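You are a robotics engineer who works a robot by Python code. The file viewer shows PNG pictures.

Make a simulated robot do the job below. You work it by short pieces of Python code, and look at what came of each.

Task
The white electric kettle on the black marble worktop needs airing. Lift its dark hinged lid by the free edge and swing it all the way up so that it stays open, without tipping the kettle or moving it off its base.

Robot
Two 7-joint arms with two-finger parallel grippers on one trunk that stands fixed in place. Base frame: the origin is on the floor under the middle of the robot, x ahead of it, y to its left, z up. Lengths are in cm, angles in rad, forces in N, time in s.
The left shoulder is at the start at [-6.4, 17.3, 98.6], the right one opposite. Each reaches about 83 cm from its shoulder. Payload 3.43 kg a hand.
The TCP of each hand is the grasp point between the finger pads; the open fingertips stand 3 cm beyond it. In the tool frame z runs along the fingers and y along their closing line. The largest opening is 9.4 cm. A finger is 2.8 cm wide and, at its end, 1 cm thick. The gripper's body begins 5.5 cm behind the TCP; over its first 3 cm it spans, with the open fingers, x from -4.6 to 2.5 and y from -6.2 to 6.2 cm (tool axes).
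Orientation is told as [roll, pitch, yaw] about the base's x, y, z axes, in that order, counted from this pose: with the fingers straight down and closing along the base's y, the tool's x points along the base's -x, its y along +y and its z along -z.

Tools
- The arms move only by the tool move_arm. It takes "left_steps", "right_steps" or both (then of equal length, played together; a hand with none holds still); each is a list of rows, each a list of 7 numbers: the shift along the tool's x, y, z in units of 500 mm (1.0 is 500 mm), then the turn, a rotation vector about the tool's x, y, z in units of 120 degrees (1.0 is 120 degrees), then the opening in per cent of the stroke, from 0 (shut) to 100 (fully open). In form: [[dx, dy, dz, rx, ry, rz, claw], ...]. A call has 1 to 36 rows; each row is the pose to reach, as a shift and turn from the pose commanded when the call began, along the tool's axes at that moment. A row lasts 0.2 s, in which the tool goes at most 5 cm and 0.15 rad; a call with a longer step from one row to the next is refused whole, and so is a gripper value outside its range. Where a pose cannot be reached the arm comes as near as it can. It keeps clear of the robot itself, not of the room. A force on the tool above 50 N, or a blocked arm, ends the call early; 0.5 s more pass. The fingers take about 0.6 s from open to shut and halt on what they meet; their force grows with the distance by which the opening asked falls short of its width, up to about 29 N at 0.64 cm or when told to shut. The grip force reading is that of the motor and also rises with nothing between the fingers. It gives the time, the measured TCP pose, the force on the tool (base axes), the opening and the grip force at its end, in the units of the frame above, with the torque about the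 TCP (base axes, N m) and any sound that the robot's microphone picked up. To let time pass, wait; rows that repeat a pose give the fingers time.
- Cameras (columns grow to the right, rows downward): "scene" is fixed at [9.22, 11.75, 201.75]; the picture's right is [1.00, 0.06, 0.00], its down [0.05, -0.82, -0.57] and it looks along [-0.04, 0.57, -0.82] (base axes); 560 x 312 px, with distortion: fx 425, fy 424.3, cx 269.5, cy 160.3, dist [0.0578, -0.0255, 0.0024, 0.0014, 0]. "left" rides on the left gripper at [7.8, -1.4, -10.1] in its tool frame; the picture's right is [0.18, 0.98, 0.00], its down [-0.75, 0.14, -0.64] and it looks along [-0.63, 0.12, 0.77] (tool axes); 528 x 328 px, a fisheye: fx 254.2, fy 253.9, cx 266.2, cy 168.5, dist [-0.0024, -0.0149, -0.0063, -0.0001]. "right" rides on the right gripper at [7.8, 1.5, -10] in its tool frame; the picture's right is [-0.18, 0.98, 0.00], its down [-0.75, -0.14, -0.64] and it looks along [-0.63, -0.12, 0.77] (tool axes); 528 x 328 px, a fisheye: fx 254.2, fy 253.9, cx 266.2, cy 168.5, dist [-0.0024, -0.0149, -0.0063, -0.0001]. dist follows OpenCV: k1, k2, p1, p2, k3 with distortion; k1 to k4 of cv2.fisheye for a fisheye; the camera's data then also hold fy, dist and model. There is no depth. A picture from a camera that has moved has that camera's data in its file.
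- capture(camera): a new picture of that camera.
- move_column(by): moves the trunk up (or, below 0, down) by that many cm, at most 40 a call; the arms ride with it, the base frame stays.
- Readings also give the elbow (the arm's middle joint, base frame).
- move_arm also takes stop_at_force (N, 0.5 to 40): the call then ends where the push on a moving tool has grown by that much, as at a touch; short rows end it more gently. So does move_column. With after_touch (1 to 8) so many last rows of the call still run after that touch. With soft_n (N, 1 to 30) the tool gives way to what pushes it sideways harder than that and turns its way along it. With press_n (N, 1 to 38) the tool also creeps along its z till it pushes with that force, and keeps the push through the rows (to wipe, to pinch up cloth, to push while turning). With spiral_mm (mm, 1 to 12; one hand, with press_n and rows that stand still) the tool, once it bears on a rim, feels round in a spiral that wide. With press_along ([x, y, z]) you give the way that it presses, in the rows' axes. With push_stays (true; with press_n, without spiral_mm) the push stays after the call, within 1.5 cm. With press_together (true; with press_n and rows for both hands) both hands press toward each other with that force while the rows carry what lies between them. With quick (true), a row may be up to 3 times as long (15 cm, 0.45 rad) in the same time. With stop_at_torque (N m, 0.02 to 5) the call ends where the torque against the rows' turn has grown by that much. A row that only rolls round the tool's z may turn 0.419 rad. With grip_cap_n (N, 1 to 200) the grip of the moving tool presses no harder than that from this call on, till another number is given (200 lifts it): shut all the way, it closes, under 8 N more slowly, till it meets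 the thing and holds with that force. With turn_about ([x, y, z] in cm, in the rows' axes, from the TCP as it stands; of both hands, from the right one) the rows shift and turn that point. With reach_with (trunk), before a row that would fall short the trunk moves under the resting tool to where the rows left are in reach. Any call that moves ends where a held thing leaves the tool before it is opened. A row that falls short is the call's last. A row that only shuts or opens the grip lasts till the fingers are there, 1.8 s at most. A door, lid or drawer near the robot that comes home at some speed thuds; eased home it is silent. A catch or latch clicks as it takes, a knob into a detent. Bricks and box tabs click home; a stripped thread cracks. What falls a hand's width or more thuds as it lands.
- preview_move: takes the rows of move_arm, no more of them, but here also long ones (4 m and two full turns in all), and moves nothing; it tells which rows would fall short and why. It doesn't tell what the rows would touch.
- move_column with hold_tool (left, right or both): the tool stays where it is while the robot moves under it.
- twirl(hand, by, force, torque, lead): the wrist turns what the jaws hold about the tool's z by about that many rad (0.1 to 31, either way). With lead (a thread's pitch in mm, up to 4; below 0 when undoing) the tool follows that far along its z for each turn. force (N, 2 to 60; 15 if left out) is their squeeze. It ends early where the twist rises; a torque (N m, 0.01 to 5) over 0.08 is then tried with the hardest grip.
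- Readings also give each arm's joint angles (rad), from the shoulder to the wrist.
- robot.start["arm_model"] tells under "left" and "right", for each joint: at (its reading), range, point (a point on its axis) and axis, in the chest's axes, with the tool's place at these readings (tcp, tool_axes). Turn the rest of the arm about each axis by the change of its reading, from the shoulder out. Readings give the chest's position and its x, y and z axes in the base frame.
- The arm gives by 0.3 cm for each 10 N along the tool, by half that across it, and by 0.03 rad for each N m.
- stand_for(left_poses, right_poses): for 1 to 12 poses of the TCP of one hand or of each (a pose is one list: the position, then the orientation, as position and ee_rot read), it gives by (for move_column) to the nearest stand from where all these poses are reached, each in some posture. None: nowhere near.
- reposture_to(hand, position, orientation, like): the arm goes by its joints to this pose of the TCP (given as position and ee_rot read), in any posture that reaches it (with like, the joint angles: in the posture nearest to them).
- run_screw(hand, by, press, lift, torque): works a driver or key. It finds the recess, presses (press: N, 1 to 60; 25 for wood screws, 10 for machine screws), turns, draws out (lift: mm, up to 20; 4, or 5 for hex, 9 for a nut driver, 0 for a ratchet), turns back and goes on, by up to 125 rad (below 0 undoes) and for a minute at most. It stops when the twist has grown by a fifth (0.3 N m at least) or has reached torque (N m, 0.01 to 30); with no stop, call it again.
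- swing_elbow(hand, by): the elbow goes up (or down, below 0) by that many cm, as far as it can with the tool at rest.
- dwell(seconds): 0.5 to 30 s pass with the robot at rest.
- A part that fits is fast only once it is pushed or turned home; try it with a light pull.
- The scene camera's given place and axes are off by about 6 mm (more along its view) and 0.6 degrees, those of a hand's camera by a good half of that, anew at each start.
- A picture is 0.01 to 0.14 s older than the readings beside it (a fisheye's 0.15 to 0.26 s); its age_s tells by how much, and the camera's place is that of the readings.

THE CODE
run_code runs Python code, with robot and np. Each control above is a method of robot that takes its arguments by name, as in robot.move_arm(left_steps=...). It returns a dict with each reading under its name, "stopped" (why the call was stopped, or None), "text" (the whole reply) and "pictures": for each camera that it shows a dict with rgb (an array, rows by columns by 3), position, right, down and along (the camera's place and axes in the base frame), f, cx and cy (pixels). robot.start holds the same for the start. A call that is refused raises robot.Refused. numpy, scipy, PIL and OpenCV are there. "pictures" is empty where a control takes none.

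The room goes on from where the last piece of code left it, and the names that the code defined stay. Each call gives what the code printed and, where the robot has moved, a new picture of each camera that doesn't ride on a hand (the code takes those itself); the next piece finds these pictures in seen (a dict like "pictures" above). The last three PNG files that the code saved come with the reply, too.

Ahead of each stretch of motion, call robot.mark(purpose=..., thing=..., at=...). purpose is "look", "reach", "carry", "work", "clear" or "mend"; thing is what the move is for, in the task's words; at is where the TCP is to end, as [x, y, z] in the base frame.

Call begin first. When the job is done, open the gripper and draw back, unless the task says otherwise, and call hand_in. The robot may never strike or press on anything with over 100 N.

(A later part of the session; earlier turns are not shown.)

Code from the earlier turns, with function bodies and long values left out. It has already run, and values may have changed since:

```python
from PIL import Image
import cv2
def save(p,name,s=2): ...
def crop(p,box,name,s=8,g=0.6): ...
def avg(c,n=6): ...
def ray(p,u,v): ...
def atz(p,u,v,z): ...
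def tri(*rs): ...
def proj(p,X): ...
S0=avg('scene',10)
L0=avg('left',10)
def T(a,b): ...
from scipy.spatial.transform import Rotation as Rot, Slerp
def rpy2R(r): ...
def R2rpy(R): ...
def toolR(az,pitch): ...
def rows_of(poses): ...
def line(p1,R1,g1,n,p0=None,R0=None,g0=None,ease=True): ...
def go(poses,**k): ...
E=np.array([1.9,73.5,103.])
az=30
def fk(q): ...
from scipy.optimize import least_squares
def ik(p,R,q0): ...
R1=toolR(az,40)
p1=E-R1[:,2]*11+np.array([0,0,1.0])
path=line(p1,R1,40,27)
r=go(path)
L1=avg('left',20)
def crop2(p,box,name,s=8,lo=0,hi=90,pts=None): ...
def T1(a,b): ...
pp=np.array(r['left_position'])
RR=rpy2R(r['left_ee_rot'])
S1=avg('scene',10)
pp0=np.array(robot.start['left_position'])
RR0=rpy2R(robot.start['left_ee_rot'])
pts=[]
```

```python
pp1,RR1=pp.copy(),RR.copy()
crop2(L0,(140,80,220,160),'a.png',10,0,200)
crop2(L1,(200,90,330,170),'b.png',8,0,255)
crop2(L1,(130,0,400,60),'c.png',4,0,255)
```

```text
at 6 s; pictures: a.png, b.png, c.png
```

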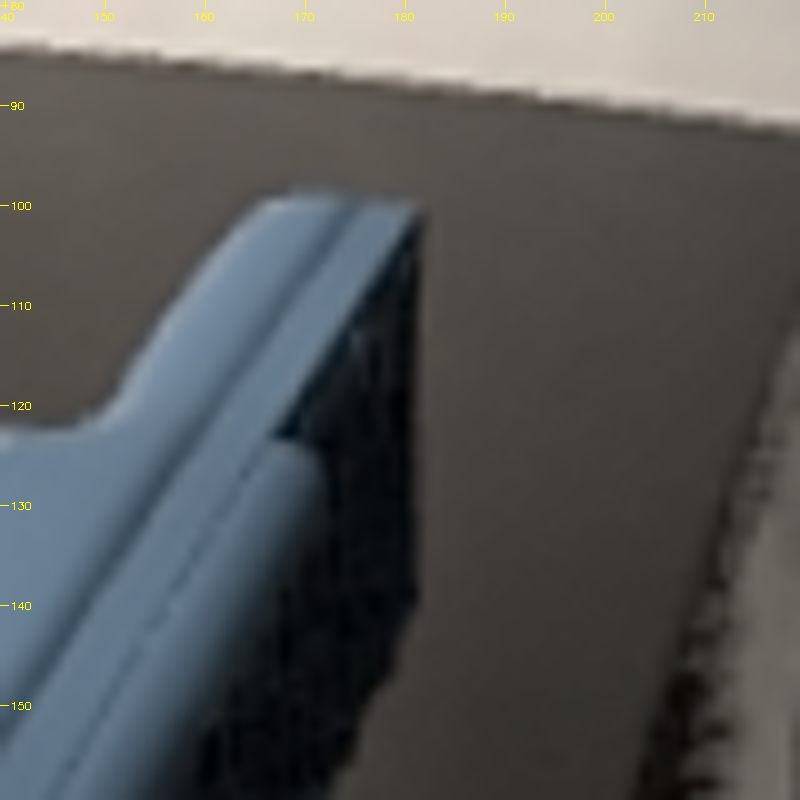

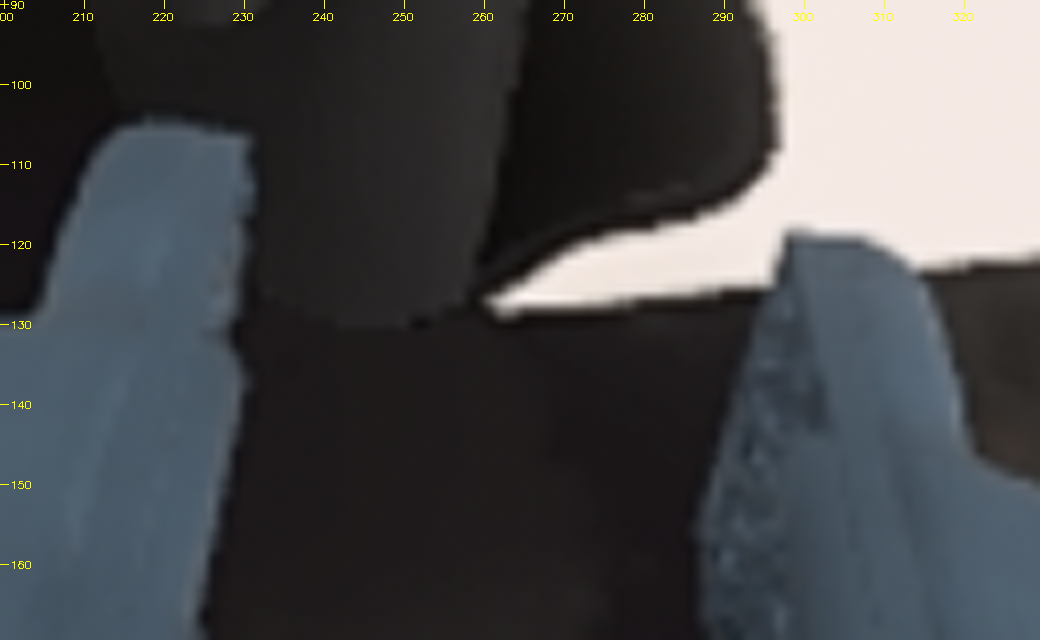

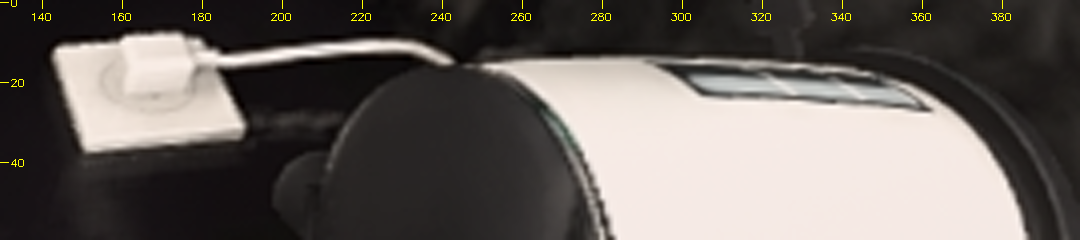

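```python
def corr(p,c):
    q=dict(p);A=np.stack([p['right'],p['down'],p['along']],1)
    q['position']=p['position']+A@c[:3];B=A@Rot.from_rotvec(c[3:]).as_matrix()
    q['right'],q['down'],q['along']=B.T;return q
obs={'knob':{'S':(267.1,170.7),'L1':(225.7,80)},
'spout':{'S':(245.0,184.9),'L1':(296,109.5)},
'hf':{'S':(288.5,161.5),'L1':(206.5,69)},
'ef':{'S':(251.8,171.3),'L1':(258,126)},
'en':{'S':(263.8,189.6),'L1':(274,48)},
'sll':{'S':(350.8,151.8),'L1':(191.0,33),'L0':(502,133.5)},
'sul':{'S':(354.5,133.2),'L1':(150,37.5),'L0':(522,155)},
'sur':{'L1':(142.5,11),'L0':(504,183.5)},
'mug':{'S':(324.8,239.3),'L0':(449.5,56.5)},
'tap':{'S':(379,267),'L0':(377,109)},
}
known=[('L1',pp1,RR1,(1,-1.88),(231,106)),('L1',pp1,RR1,(1,1.88),(298,118)),('L1',pp1,RR1,(-1,1.88),(286.5,156)),
('L0',pp0,RR0,(1,-4.75),(181.8,100)),('L0',pp0,RR0,(-1,-4.75),(181.3,139.5)),('L0',pp0,RR0,(1,4.75),(343,127)),('L0',pp0,RR0,(-1,4.75),(329,162)),
('S',pp1,RR1,(-1,1.88),(229.3,178.2)),('S',pp1,RR1,(1,1.88),(233.8,186.3)),('S',pp1,RR1,(1,-1.88),(241.8,177))]
names=list(obs)
def cams(x): return {'S':corr(S0,x[:6]),'L0':corr(L0,x[6:12]),'L1':corr(L1,x[6:12])}
def res(x):
    C=cams(x);e=[x[:3]/np.array([.4,.4,.8]),x[3:6]/0.008,x[6:9]/.25,x[9:12]/.005,[x[12]/.1,x[13]/.05]]
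    for i,n in enumerate(names):
        for c,uv in obs[n].items(): e.append((proj(C[c],x[14+3*i:17+3*i])[0]-uv)/(0.6 if c=='S' else 1.2))
    for c,p_,R_,(sx,y),uv in known: e.append((proj(C[c],p_+R_@np.array([sx*(1.4+x[13]),y,3+x[12]]))[0]-uv)/(0.6 if c=='S' else 1.0))
    return np.concatenate(e)
C=cams(np.zeros(12))
x0=np.r_[np.zeros(14),np.concatenate([tri(*[ray(C[c],*uv) for c,uv in obs[n].items()])[0] for n in names])]
s=least_squares(res,x0,loss='soft_l1');xb=s.x
print(xb[:3],np.degrees(xb[3:6]),xb[6:9],np.degrees(xb[9:12]),xb[12:14]);print(s.fun)
cov=np.linalg.inv(s.jac.T@s.jac);sd=np.sqrt(np.diag(cov))
PT={n:xb[14+3*i:17+3*i] for i,n in enumerate(names)}
for i,n in enumerate(names): print(n,PT[n],sd[14+3*i:17+3*i])
C=cams(xb)
```

```text
[ 0.01  0.02 -0.09] [ 0.48 -0.14 -0.42] [0.19 0.03 0.18] [0.32 0.36 0.1 ] [-0.04 -0.03]
[ 0.03  0.05 -0.11  1.04 -0.3  -0.92  0.75  0.12  0.73  1.13  1.27  0.37
 -0.4  -0.53 -0.02 -0.05  0.02 -0.03 -0.25 -0.94  0.27 -0.39 -0.14 -0.32
  0.14 -0.26 -0.83 -3.4   0.33 -1.09  0.08  0.87 -0.31  0.32 -0.32 -0.55
  0.37 -0.68 -0.16  0.23 -0.01 -0.07  0.11 -0.12  0.11  0.03 -0.26  0.09
 -0.31 -0.2  -0.65  0.17 -0.13  0.97  0.36  0.22  0.64 -0.44 -1.61 -0.42
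 -3.01 -1.65 -2.41 -1.81  0.96  1.29  1.13  1.75  1.29  0.52  0.66  0.9
  1.03  0.65  0.39  0.56  0.35  0.33]
knob [  4.17  75.76 105.57] [0.18 0.29 0.26]
spout [ -1.71  72.67 102.81] [0.16 0.4  0.47]
hf [  9.83  80.79 103.46] [0.21 0.34 0.29]
ef [ -0.38  77.42 103.31] [0.22 0.68 0.52]
en [  3.65  71.03 103.11] [0.19 0.27 0.32]
sll [28.93 91.63 95.37] [0.32 0.59 0.44]
sul [ 28.69  91.87 104.12] [0.29 0.49 0.32]
sur [ 37.42  91.58 104.05] [0.55 0.7  0.38]
mug [ 20.21  59.18 100.22] [0.25 0.61 0.91]
tap [36.69 58.05 87.39] [0.74 1.11 2.19]
at 6 s; pictures: none, as the robot has not moved
```

```python
def ortho(p,O,az,z,ur=(-6,14),vr=(-8,8),s=40,lo=0,hi=100):
    a=np.radians(az);U=np.array([np.cos(a),np.sin(a),0]);V=np.array([-np.sin(a),np.cos(a),0])
    us=np.arange(ur[0],ur[1],1/s);vs=np.arange(vr[1],vr[0],-1/s);uu,vv=np.meshgrid(us,vs)
    X=np.array([O[0],O[1],z])+uu.reshape(-1,1)*U+vv.reshape(-1,1)*V
    m=proj(p,X).reshape(*uu.shape,2).astype(np.float32)
    im=cv2.remap(p['rgb'].astype(np.float32),m[...,0],m[...,1],cv2.INTER_CUBIC)
    im=(np.clip((im-lo)/(hi-lo),0,1)**.7*255).astype(np.uint8);ov=im.copy()
    for u in range(ur[0],ur[1]): 
        cv2.line(ov,(int((u-ur[0])*s),0),(int((u-ur[0])*s),2000),(255,255,0) if u else (255,0,0),1);cv2.putText(im,str(u),(int((u-ur[0])*s),12),0,.4,(0,255,0))
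    for v in range(vr[0],vr[1]): 
        cv2.line(ov,(0,int((vr[1]-v)*s)),(2000,int((vr[1]-v)*s)),(255,255,0) if v else (255,0,0),1);cv2.putText(im,str(v),(0,int((vr[1]-v)*s)),0,.4,(0,255,0))
    return cv2.addWeighted(im,.75,ov,.25,0)
O=np.array([1.55,74.35]);az=28
Image.fromarray(ortho(C['L1'],O,az,103.0,hi=80)).save('a.png')
Image.fromarray(ortho(C['S'],O,az,103.0,hi=200)).save('b.png')
```

```text
at 6 s; pictures: a.png, b.png
```

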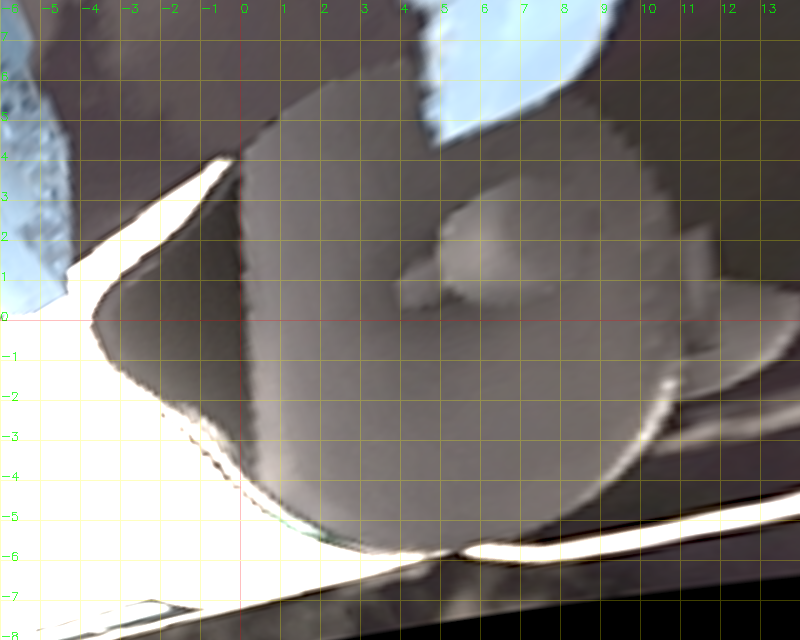

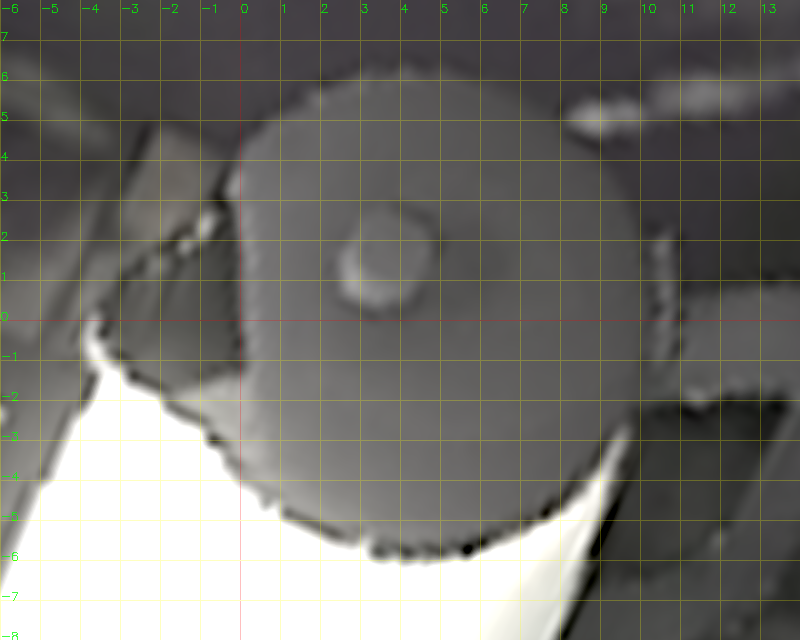

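```python
def tool_pt(p,pp,RR,uv,x):
    o,d=ray(p,*uv);o=RR.T@(o-pp);d=RR.T@d;return o+d*(x-o[0])/d[0]
for uv in [(298,118),(308,119.5),(314,123),(318,132),(321,146),(328,149),(333,153),(342,180),(353,217),(231,106),(218,104),(212,107),(207,118),(204.5,128),(194,130),(186,155),(168,195)]:
    print(uv,tool_pt(C['L1'],pp1,RR1,uv,1.4),tool_pt(C['L1'],pp1,RR1,uv,1.2))
crop2(L1,(275,105,365,225),'a.png',8,0,160)
```

```text
(298, 118) [1.4  2.03 2.77] [1.2  2.13 3.17]
(308, 119.5) [1.4  2.63 2.82] [1.2  2.75 3.22]
(314, 123) [1.4  2.95 2.53] [1.2  3.07 2.92]
(318, 132) [1.4  3.01 1.57] [1.2  3.14 1.94]
(321, 146) [1.4  2.93 0.23] [1.2  3.05 0.55]
(328, 149) [1.4  3.27 0.07] [1.2  3.4  0.39]
(333, 153) [ 1.4   3.47 -0.2 ] [1.2  3.62 0.1 ]
(342, 180) [ 1.4   3.46 -2.15] [ 1.2  3.6 -1.9]
(353, 217) [ 1.4   3.43 -4.19] [ 1.2   3.57 -4.02]
(231, 106) [ 1.4  -1.78  2.89] [ 1.2  -1.81  3.29]
(218, 104) [ 1.4  -2.52  2.91] [ 1.2  -2.57  3.31]
(212, 107) [ 1.4  -2.78  2.44] [ 1.2  -2.83  2.83]
(207, 118) [ 1.4  -2.81  1.18] [ 1.2  -2.86  1.52]
(204.5, 128) [ 1.4  -2.74  0.21] [ 1.2  -2.8   0.53]
(194, 130) [ 1.4  -3.18 -0.08] [ 1.2  -3.25  0.23]
(186, 155) [ 1.4  -3.08 -1.98] [ 1.2  -3.15 -1.73]
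(168, 195) [ 1.4  -3.19 -4.24] [ 1.2  -3.25 -4.06]
at 6 s; pictures: a.png
```

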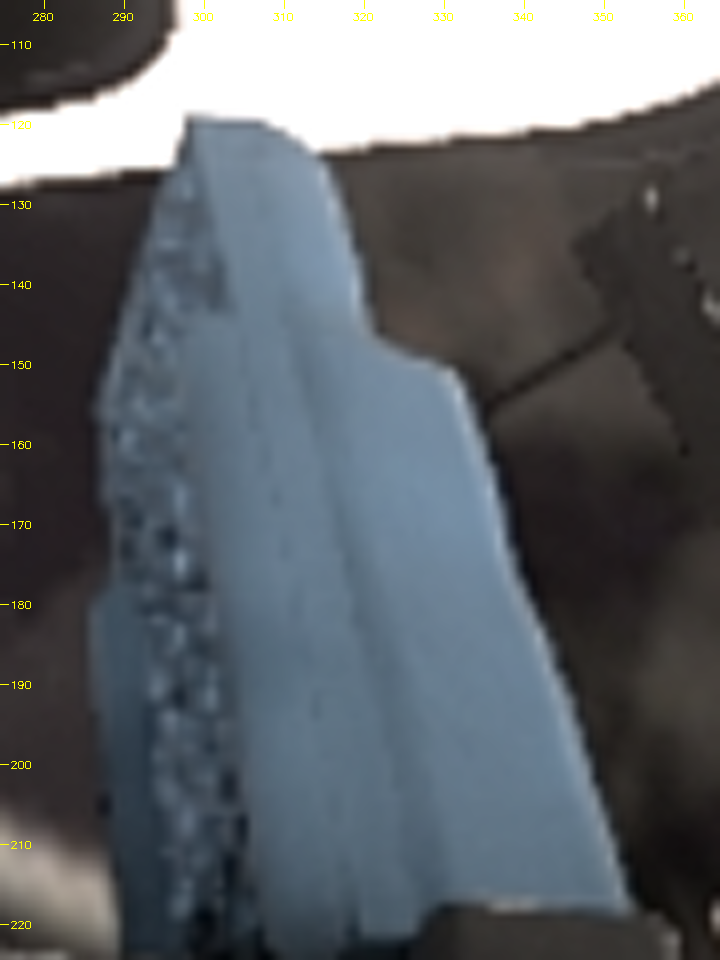

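```python
a=np.radians(28);O=O+0.08*np.array([np.cos(a),np.sin(a)])+0.08*np.array([-np.sin(a),np.cos(a)])
az=29.5;a=np.radians(az);U=np.array([np.cos(a),np.sin(a),0]);V=np.array([-np.sin(a),np.cos(a),0]);Z=np.array([0,0,1.])
def W(u,z,v=0): return np.array([O[0],O[1],0])+u*U+v*V+z*Z
def uvz(X): X=np.array(X)-np.array([O[0],O[1],0]); return np.array([X@U,X@V,X[2]])
G=70;half=G*0.094/2
def tippose(u,z,th,v=0):
    R=toolR(az,th); return (W(u,z,v)-R@np.array([0,half,3.0]),R,G)
th=42;d=np.array([np.cos(np.radians(th)),-np.sin(np.radians(th))])
t=np.array([-0.4,103.0])-2.0*d
P2=tippose(t[0],t[1],th);print(t,P2[0],uvz(pp1+RR1@np.array([0,1.88,3])))
robot.mark(purpose='reach',thing="free edge of the kettle's lid",at=[float(v) for v in P2[0]])
r=go(line(*P2,7))
pp2=np.array(r['left_position']);RR2=rpy2R(r['left_ee_rot'])
L2=avg('left',12);S2=avg('scene',6)
def model_pts():
    pts=[W(0,103,v) for v in np.arange(-4,4.1,1)]+[W(-3.78,103),PT['knob'],PT['hf']]
    return pts
def fing_pts(r):
    p=np.array(r['left_position']);R=rpy2R(r['left_ee_rot']);h=r['left_finger_gap']/2+.05
    return [p+R@np.array([x,h,3]) for x in(-1.4,1.4)]
crop2(corr(L2,xb[6:12]),(200,10,400,190),'a.png',5,5,110,model_pts()+fing_pts(r))
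crop2(corr(S2,xb[:6]),(215,140,320,215),'b.png',10,5,200,model_pts()+fing_pts(r))
```

```text
[ -1.89 104.34] [ -0.08  73.52 108.79] [ -7.57  -0.96 107.78]
time: 8.1
left_position: [-0.08, 73.54, 108.79]
left_ee_rot: [-0.843, -0.002, 2.082]
left_contact_force: [0.0, 0.1, 0.6]
left_moment: [-0.01, 0.03, 0.02]
left_finger_gap: 6.68
left_gripper_force: 0.0
left_joint angles: [-0.454, -0.433, -1.834, 1.236, 0.522, 1.045, 0.269]
left_elbow: [-13.92, 36.08, 123.74]
right_position: [29.59, 1.42, 122.33]
right_ee_rot: [0.0, -0.003, -0.001]
right_contact_force: [-0.5, -0.4, 0.7]
right_moment: [0.02, 0.0, -0.03]
right_finger_gap: 9.4
right_gripper_force: 0.1
right_joint angles: [-0.993, 0.476, -0.243, 0.778, -0.278, 2.012, 0.639]
right_elbow: [8.63, -12.91, 126.56]
left joints allow a turn about the tool's z of: [4.014, -2.793]
trunk travel left (down, up): [-26.4, 7.2]
chest position: [-9.42, -0.03, 99.01]
chest axes: [[0.9878, 0.0, -0.1554], [0.0, 1.0, 0.0], [0.1554, 0.0, 0.9878]]
at 8 s; pictures: scene, a.png, b.png
```

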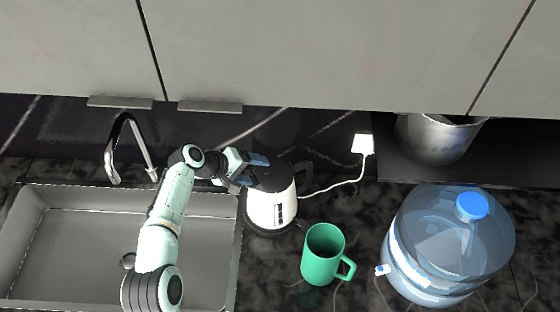

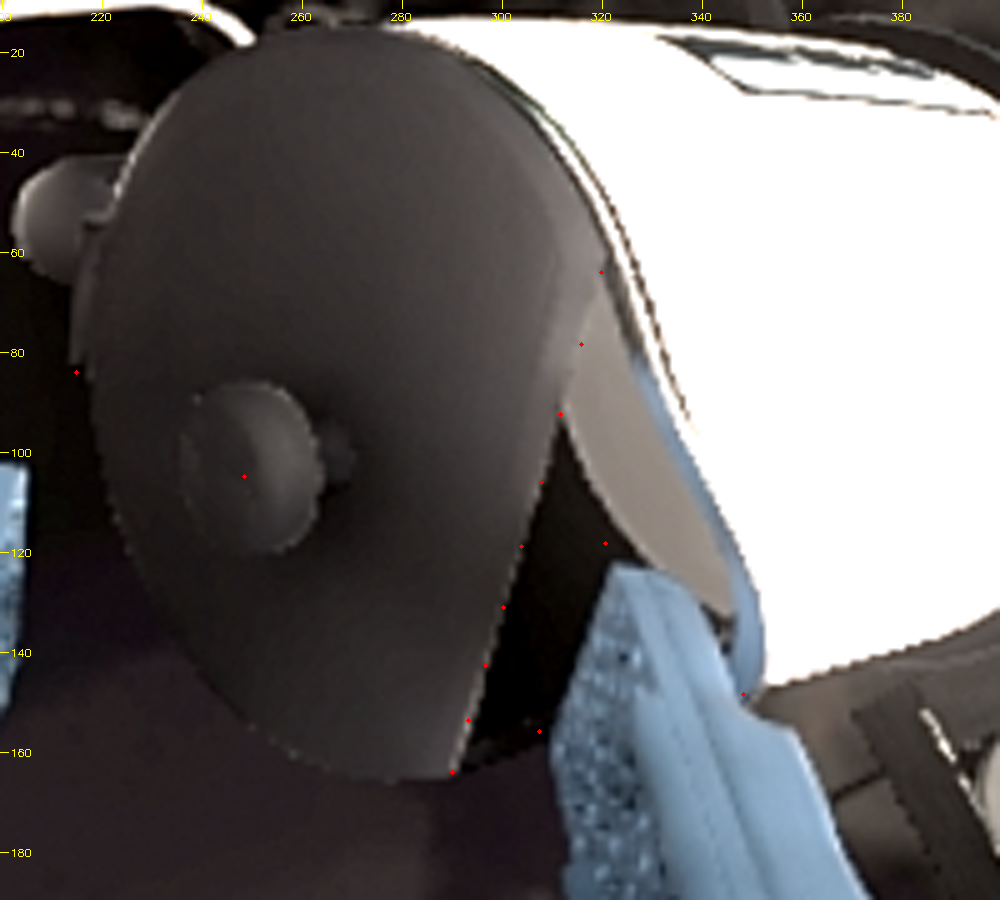

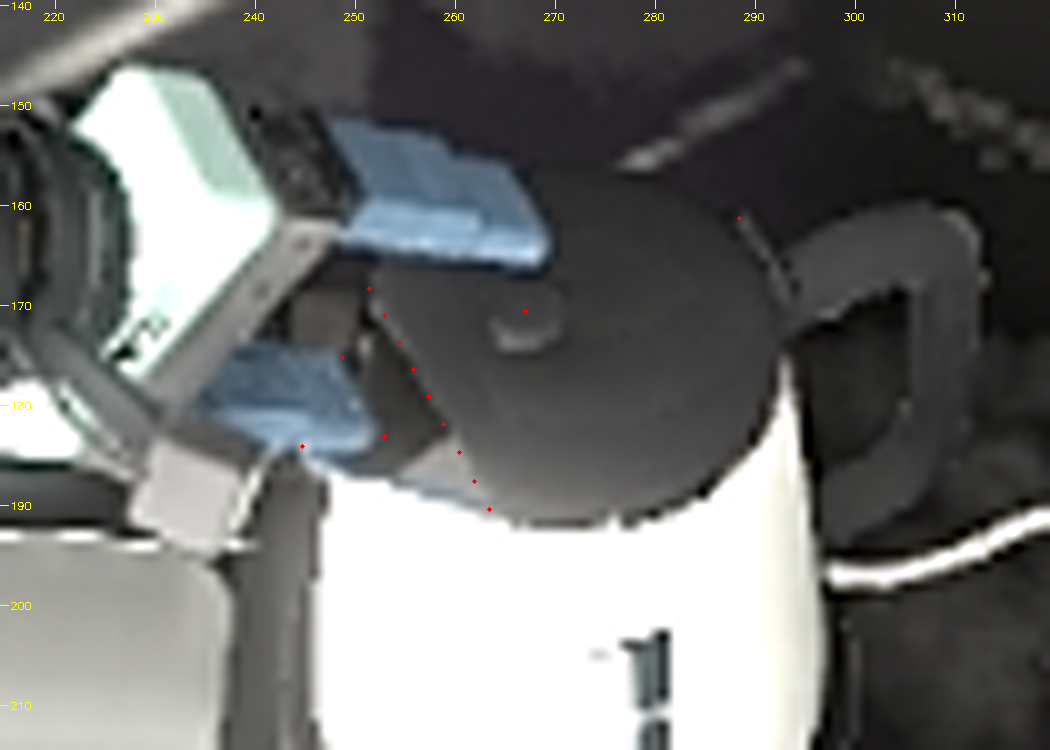

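```python
t=np.array([-0.3,103.0])+1.45*d
P3=tippose(t[0],t[1],th);print(t)
robot.mark(purpose='reach',thing="free edge of the kettle's lid",at=[float(v) for v in P3[0]])
r=go(line(*P3,10),stop_at_force=2.5)
def look(r,extra=[]):
    global Lx,Sx
    Lx=corr(avg('left',8),xb[6:12]);Sx=corr(avg('scene',6),xb[:6])
    crop2(Lx,(140,0,528,260),'a.png',3,5,130,model_pts()+fing_pts(r)+extra)
    crop2(Sx,(215,120,335,245),'b.png',8,5,200,model_pts()+fing_pts(r)+extra)
    print('tip',uvz(np.mean(fing_pts(r),0)))
look(r)
```

```text
[  0.78 102.03]
time: 9.5
left_position: [0.2, 73.68, 108.45]
left_ee_rot: [-0.843, -0.002, 2.082]
left_contact_force: [-0.2, -0.5, 0.5]
left_moment: [0.02, 0.03, 0.0]
left_finger_gap: 6.71
left_gripper_force: 0.1
left_joint angles: [-0.466, -0.436, -1.836, 1.239, 0.515, 1.033, 0.272]
left_elbow: [-14.05, 36.15, 123.66]
right_position: [29.57, 1.4, 122.33]
right_ee_rot: [0.002, -0.003, -0.001]
right_contact_force: [-0.4, 0.2, -0.3]
right_moment: [0.0, 0.02, 0.03]
right_finger_gap: 9.4
right_gripper_force: 0.2
right_joint angles: [-0.993, 0.476, -0.243, 0.778, -0.278, 2.012, 0.639]
right_elbow: [8.63, -12.91, 126.56]
left joints allow a turn about the tool's z of: [4.014, -2.793]
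trunk travel left (down, up): [-26.3, 7.2]
chest position: [-9.43, -0.05, 99.01]
chest axes: [[0.9879, 0.0, -0.1553], [0.0, 1.0, 0.0002], [0.1553, -0.0002, 0.9879]]
stopped in row 4 (left hand): the force on the tool changed by as much as was asked; the commanded pose now lies on the row's line, as far along as the tool got
tip [ -1.61   0.01 103.91]
at 9 s; pictures: scene, a.png, b.png
```

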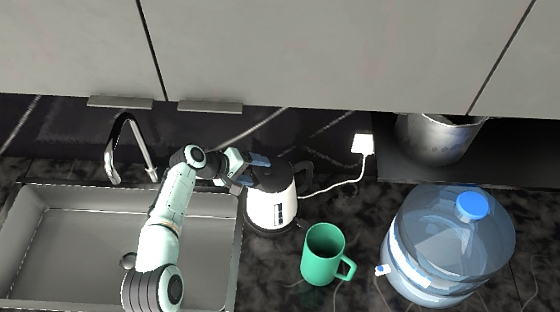

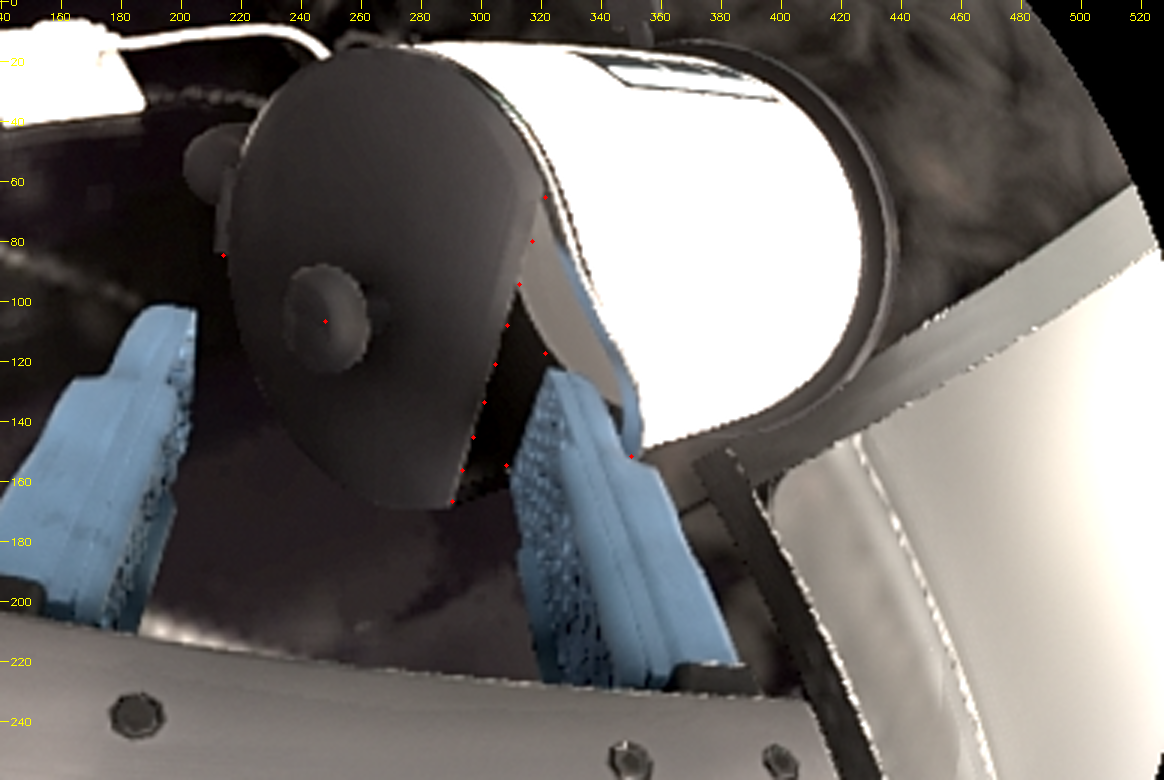

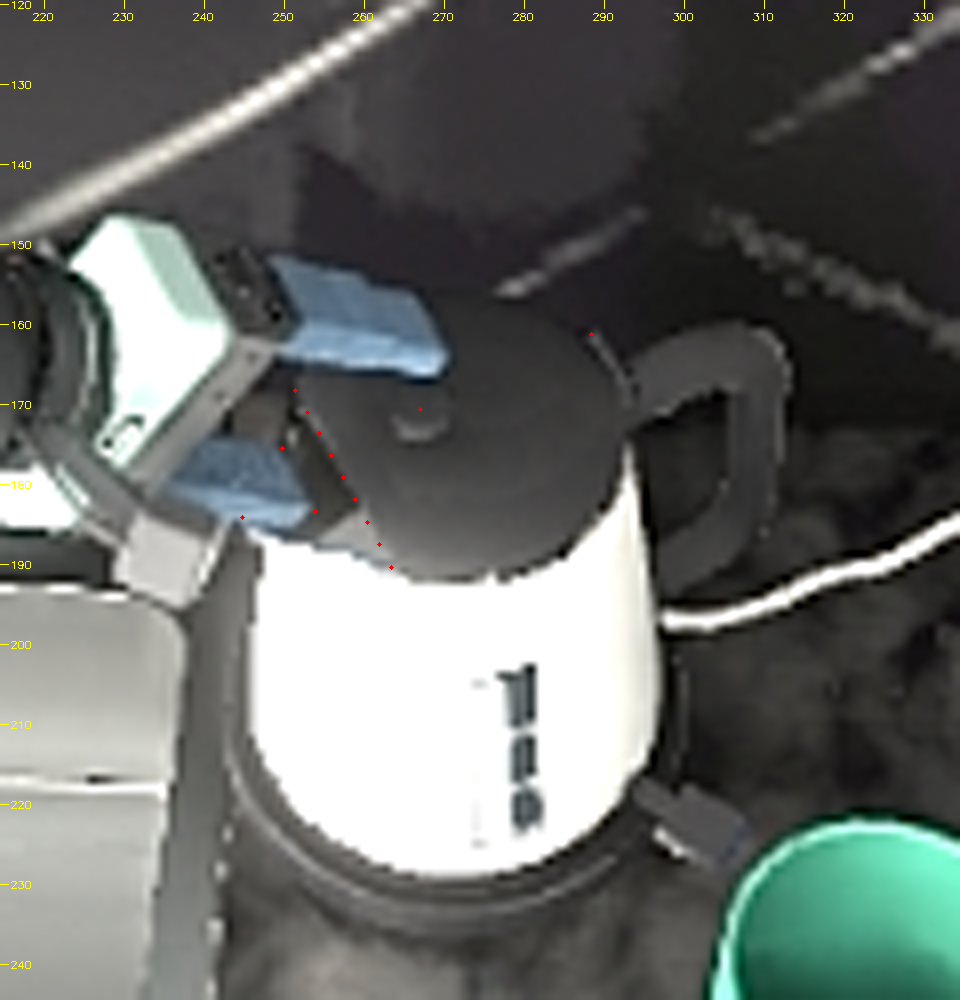

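```python
half=3.38
from scipy.interpolate import PchipInterpolator as PC
key=np.array([[-1.59,103.93,42],[-0.75,103.85,47],[-0.35,103.4,51],[-0.1,102.95,52],[0.7,101.95,52]])
f=PC([0,2.5,4.5,6,10],key)
path=[tippose(*f(i)) for i in range(1,11)]
print(robot.preview_move(left_steps=rows_of(path))['text'])
robot.mark(purpose='reach',thing="free edge of the kettle's lid",at=[float(v) for v in path[-1][0]])
r=go(path,stop_at_force=3)
look(r)
```

```text
every row is in reach
time: 11.1
left_position: [1.38, 74.42, 108.22]
left_ee_rot: [-0.723, 0.006, 2.087]
left_contact_force: [-0.2, -1.1, 0.1]
left_moment: [0.0, 0.0, 0.01]
left_finger_gap: 6.71
left_gripper_force: 0.1
left_joint angles: [-0.646, -0.422, -1.955, 1.108, 0.363, 1.112, 0.429]
left_elbow: [-12.34, 38.05, 122.97]
right_position: [29.58, 1.41, 122.34]
right_ee_rot: [0.002, -0.003, -0.001]
right_contact_force: [-0.1, -0.3, -0.4]
right_moment: [-0.01, 0.01, -0.02]
right_finger_gap: 9.4
right_gripper_force: 0.1
right_joint angles: [-0.993, 0.476, -0.243, 0.778, -0.278, 2.012, 0.639]
right_elbow: [8.63, -12.91, 126.56]
left joints allow a turn about the tool's z of: [4.014, -2.618]
trunk travel left (down, up): [-26.3, 7.2]
chest position: [-9.43, -0.03, 99.01]
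chest axes: [[0.9879, 0.0, -0.1554], [0.0, 1.0, 0.0], [0.1554, 0.0, 0.9879]]
stopped in row 5 (left hand): the force on the tool changed by as much as was asked; the commanded pose now lies on the row's line, as far along as the tool got
tip [ -0.76   0.04 103.72]
at 11 s; pictures: scene, a.png, b.png
```

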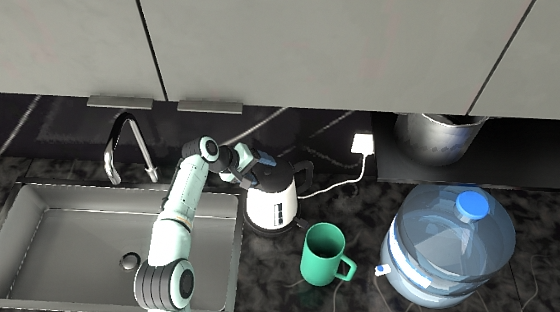

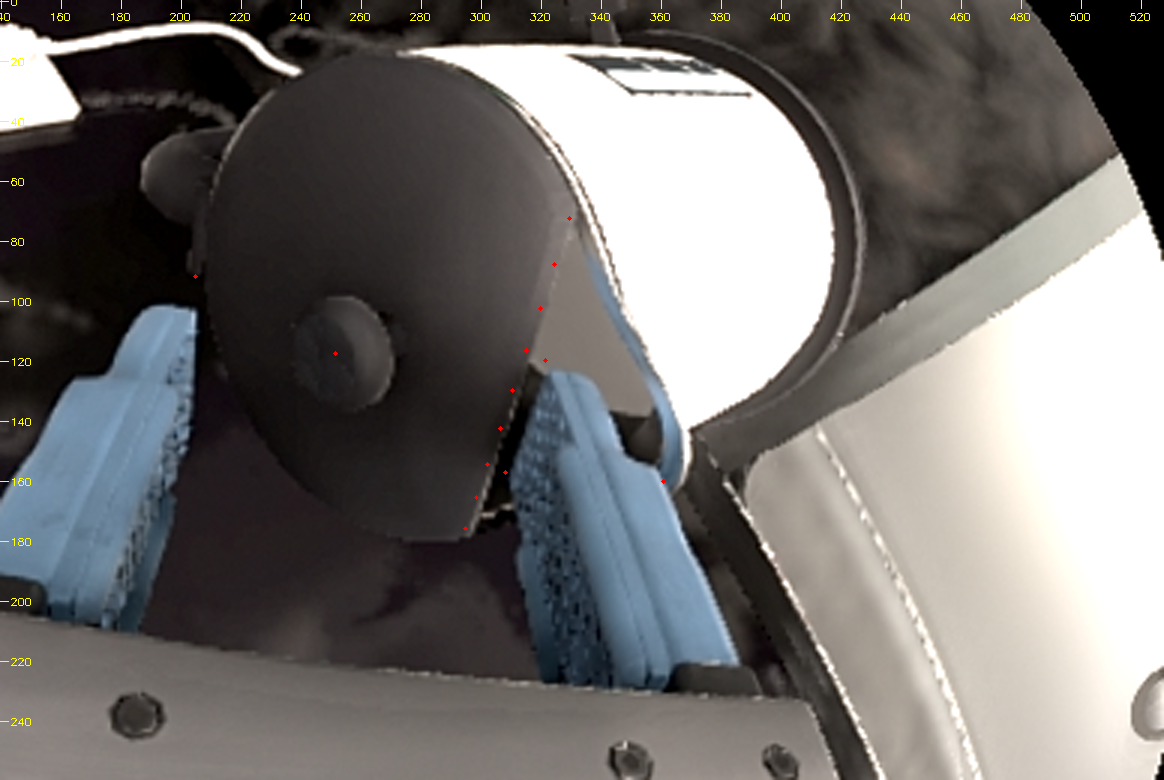

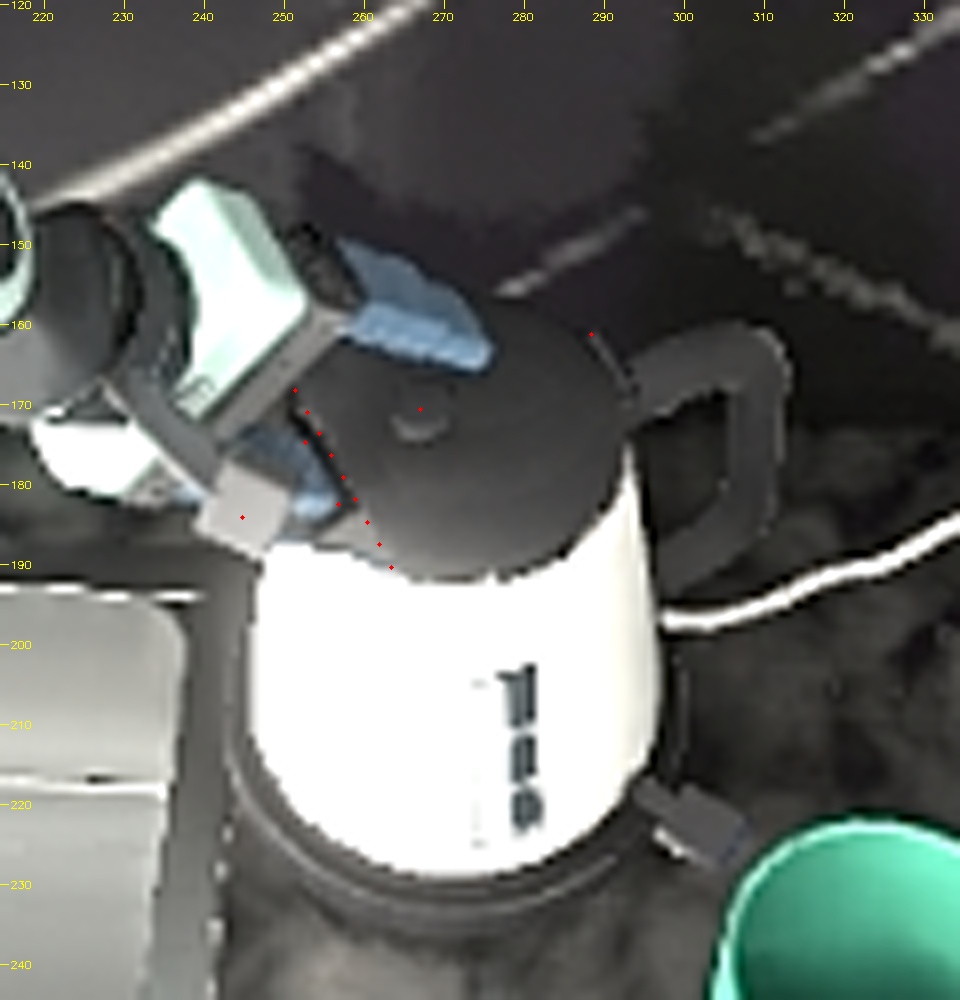

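```python
L3,S3,r3=Lx,Sx,r
rr=robot.dwell(seconds=1.0);print(rr['text'])
A=S0['rgb'][195:240,240:300].mean(2).astype(np.float32);B=S3['rgb'][195:240,240:300].mean(2).astype(np.float32)
print(cv2.phaseCorrelate(A,B))
A=S0['rgb'][155:195,280:318].mean(2).astype(np.float32);B=S3['rgb'][155:195,280:318].mean(2).astype(np.float32)
print(cv2.phaseCorrelate(A,B))
crop2(L3,(270,50,400,200),'a.png',7,5,180)
Image.fromarray(np.vstack([ortho(L3,O,az,z,hi=130,vr=(-6,6)) for z in (103.0,102.6)])).save('b.png')
Image.fromarray(np.vstack([ortho(C['L1'],O,az,z,hi=130,vr=(-6,6)) for z in (103.0,102.6)])).save('c.png')
```

```text
time: 12.1
left_position: [1.39, 74.43, 108.22]
left_ee_rot: [-0.722, 0.008, 2.088]
left_contact_force: [0.2, 0.3, -0.6]
left_mean force: [-0.2, 0.27, 0.22]
left_moment: [-0.02, -0.01, -0.01]
left_finger_gap: 6.72
left_gripper_force: 0.0
left_joint angles: [-0.646, -0.422, -1.955, 1.108, 0.363, 1.112, 0.431]
left_elbow: [-12.34, 38.05, 122.97]
right_position: [29.58, 1.42, 122.33]
right_ee_rot: [0.0, -0.003, 0.001]
right_contact_force: [-0.1, -0.3, -0.2]
right_mean force: [-0.04, 0.17, -0.06]
right_moment: [0.02, -0.02, 0.02]
right_finger_gap: 9.4
right_gripper_force: 0.0
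right_joint angles: [-0.993, 0.476, -0.243, 0.778, -0.278, 2.012, 0.639]
right_elbow: [8.63, -12.91, 126.56]
trunk travel left (down, up): [-26.3, 7.2]
chest position: [-9.42, -0.03, 99.01]
chest axes: [[0.9879, 0.0, -0.1554], [0.0, 1.0, 0.0], [0.1554, 0.0, 0.9879]]
((0.03829427307212896, 0.4886286511245892), 0.9907853790565774)
((-0.027360212150522756, 0.019753893738602812), 0.9820359037816524)
at 12 s; pictures: scene, a.png, b.png, c.png
```

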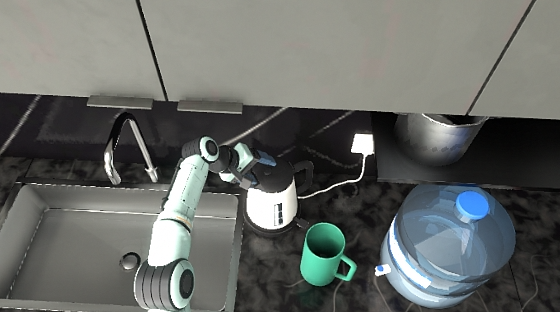

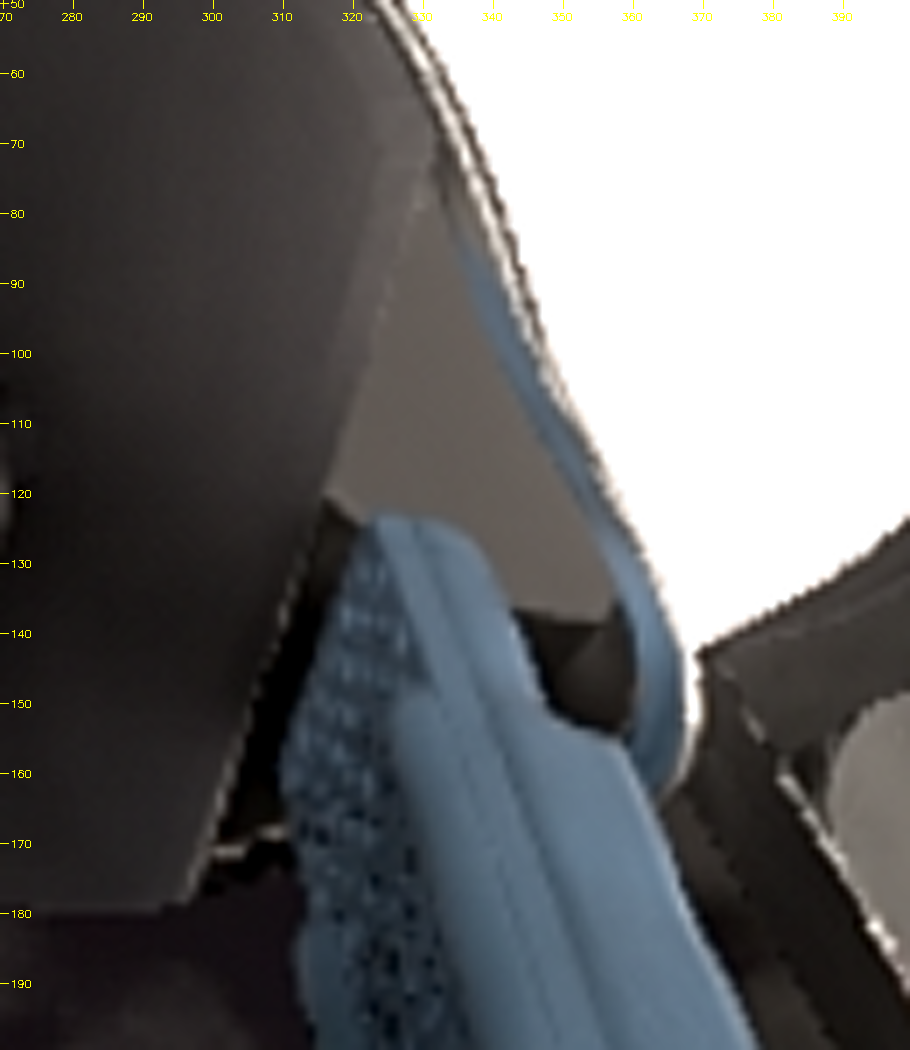

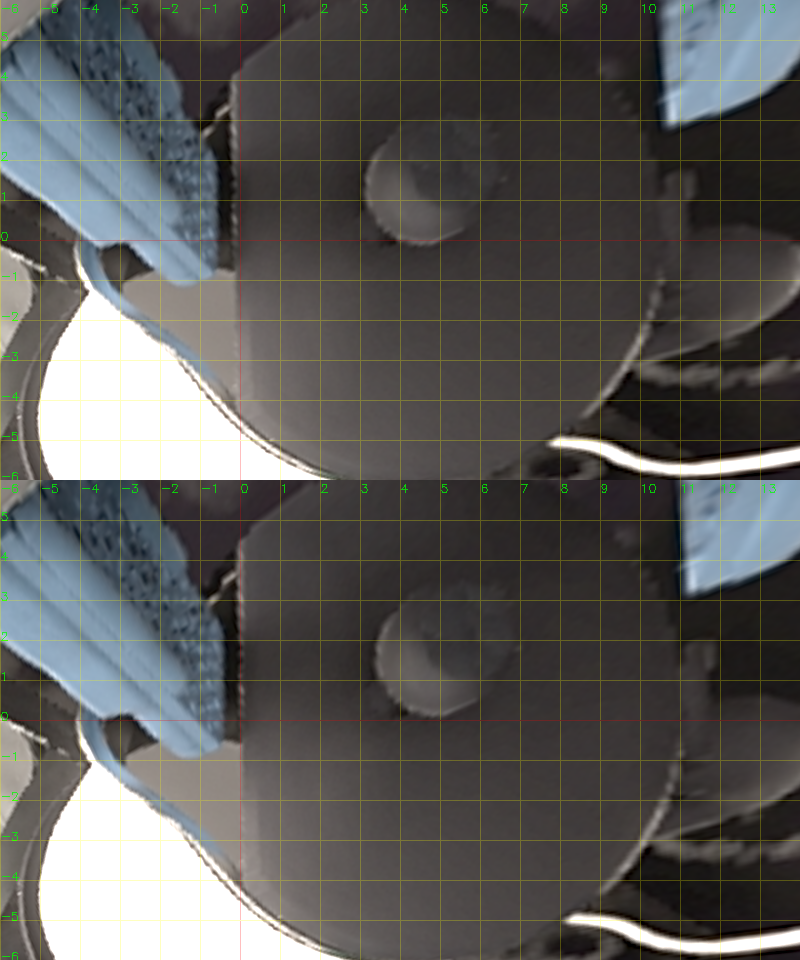

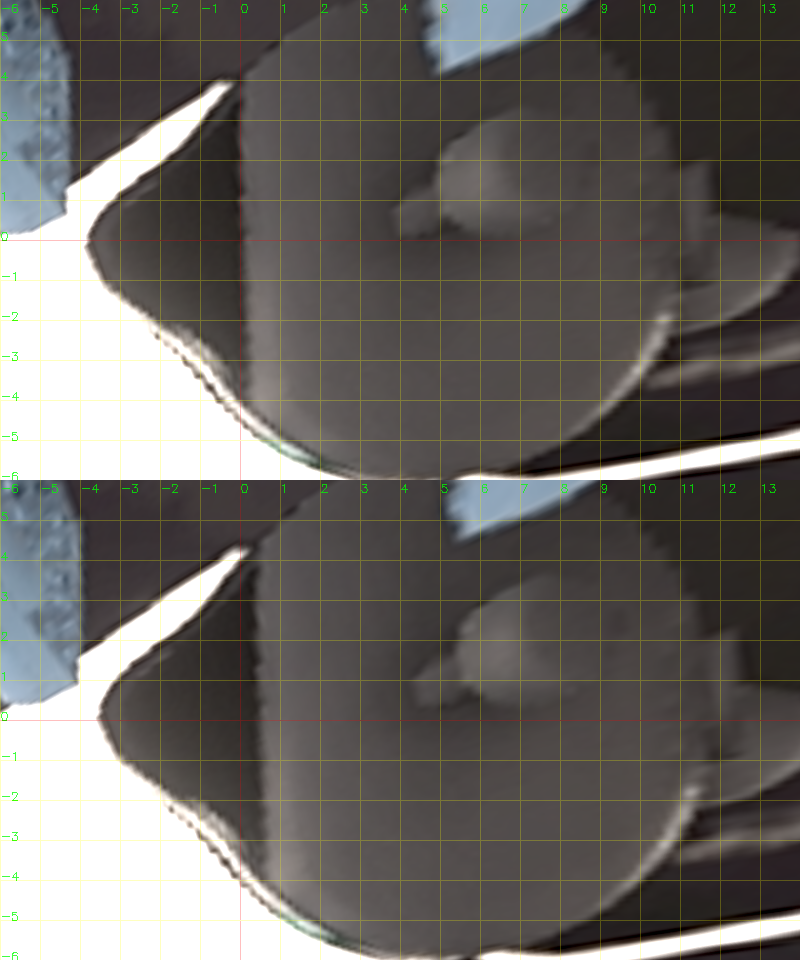

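```python
L3raw=avg('left',12)
pp3=np.array(rr['left_position']);RR3=rpy2R(rr['left_ee_rot'])
np.set_printoptions(precision=3,suppress=True)
for L,p_,R_ in[(L0,pp0,RR0),(L1,pp1,RR1),(L2,pp2,RR2),(L3raw,pp3,RR3)]:
    print(R_.T@(L['position']-p_),R_.T@L['along'],R_.T@L['right'])
print(robot.capture(camera='left')['text'])
crop2(L3raw,(180,10,380,190),'a.png',6,15,110)
crop2(L2,(270,30,370,180),'b.png',8,15,130)
```

```text
[ 7.861 -1.492 -9.89 ] [-0.631  0.118  0.766] [ 0.183  0.983 -0.   ]
[ 7.841 -1.289 -9.998] [-0.632  0.119  0.765] [0.185 0.983 0.001]
[  7.679  -1.319 -10.043] [-0.631  0.12   0.767] [ 0.184  0.983 -0.002]
[  7.769  -1.335 -10.042] [-0.632  0.118  0.766] [0.184 0.983 0.001]
taken
at 12 s; pictures: a.png, b.png
```

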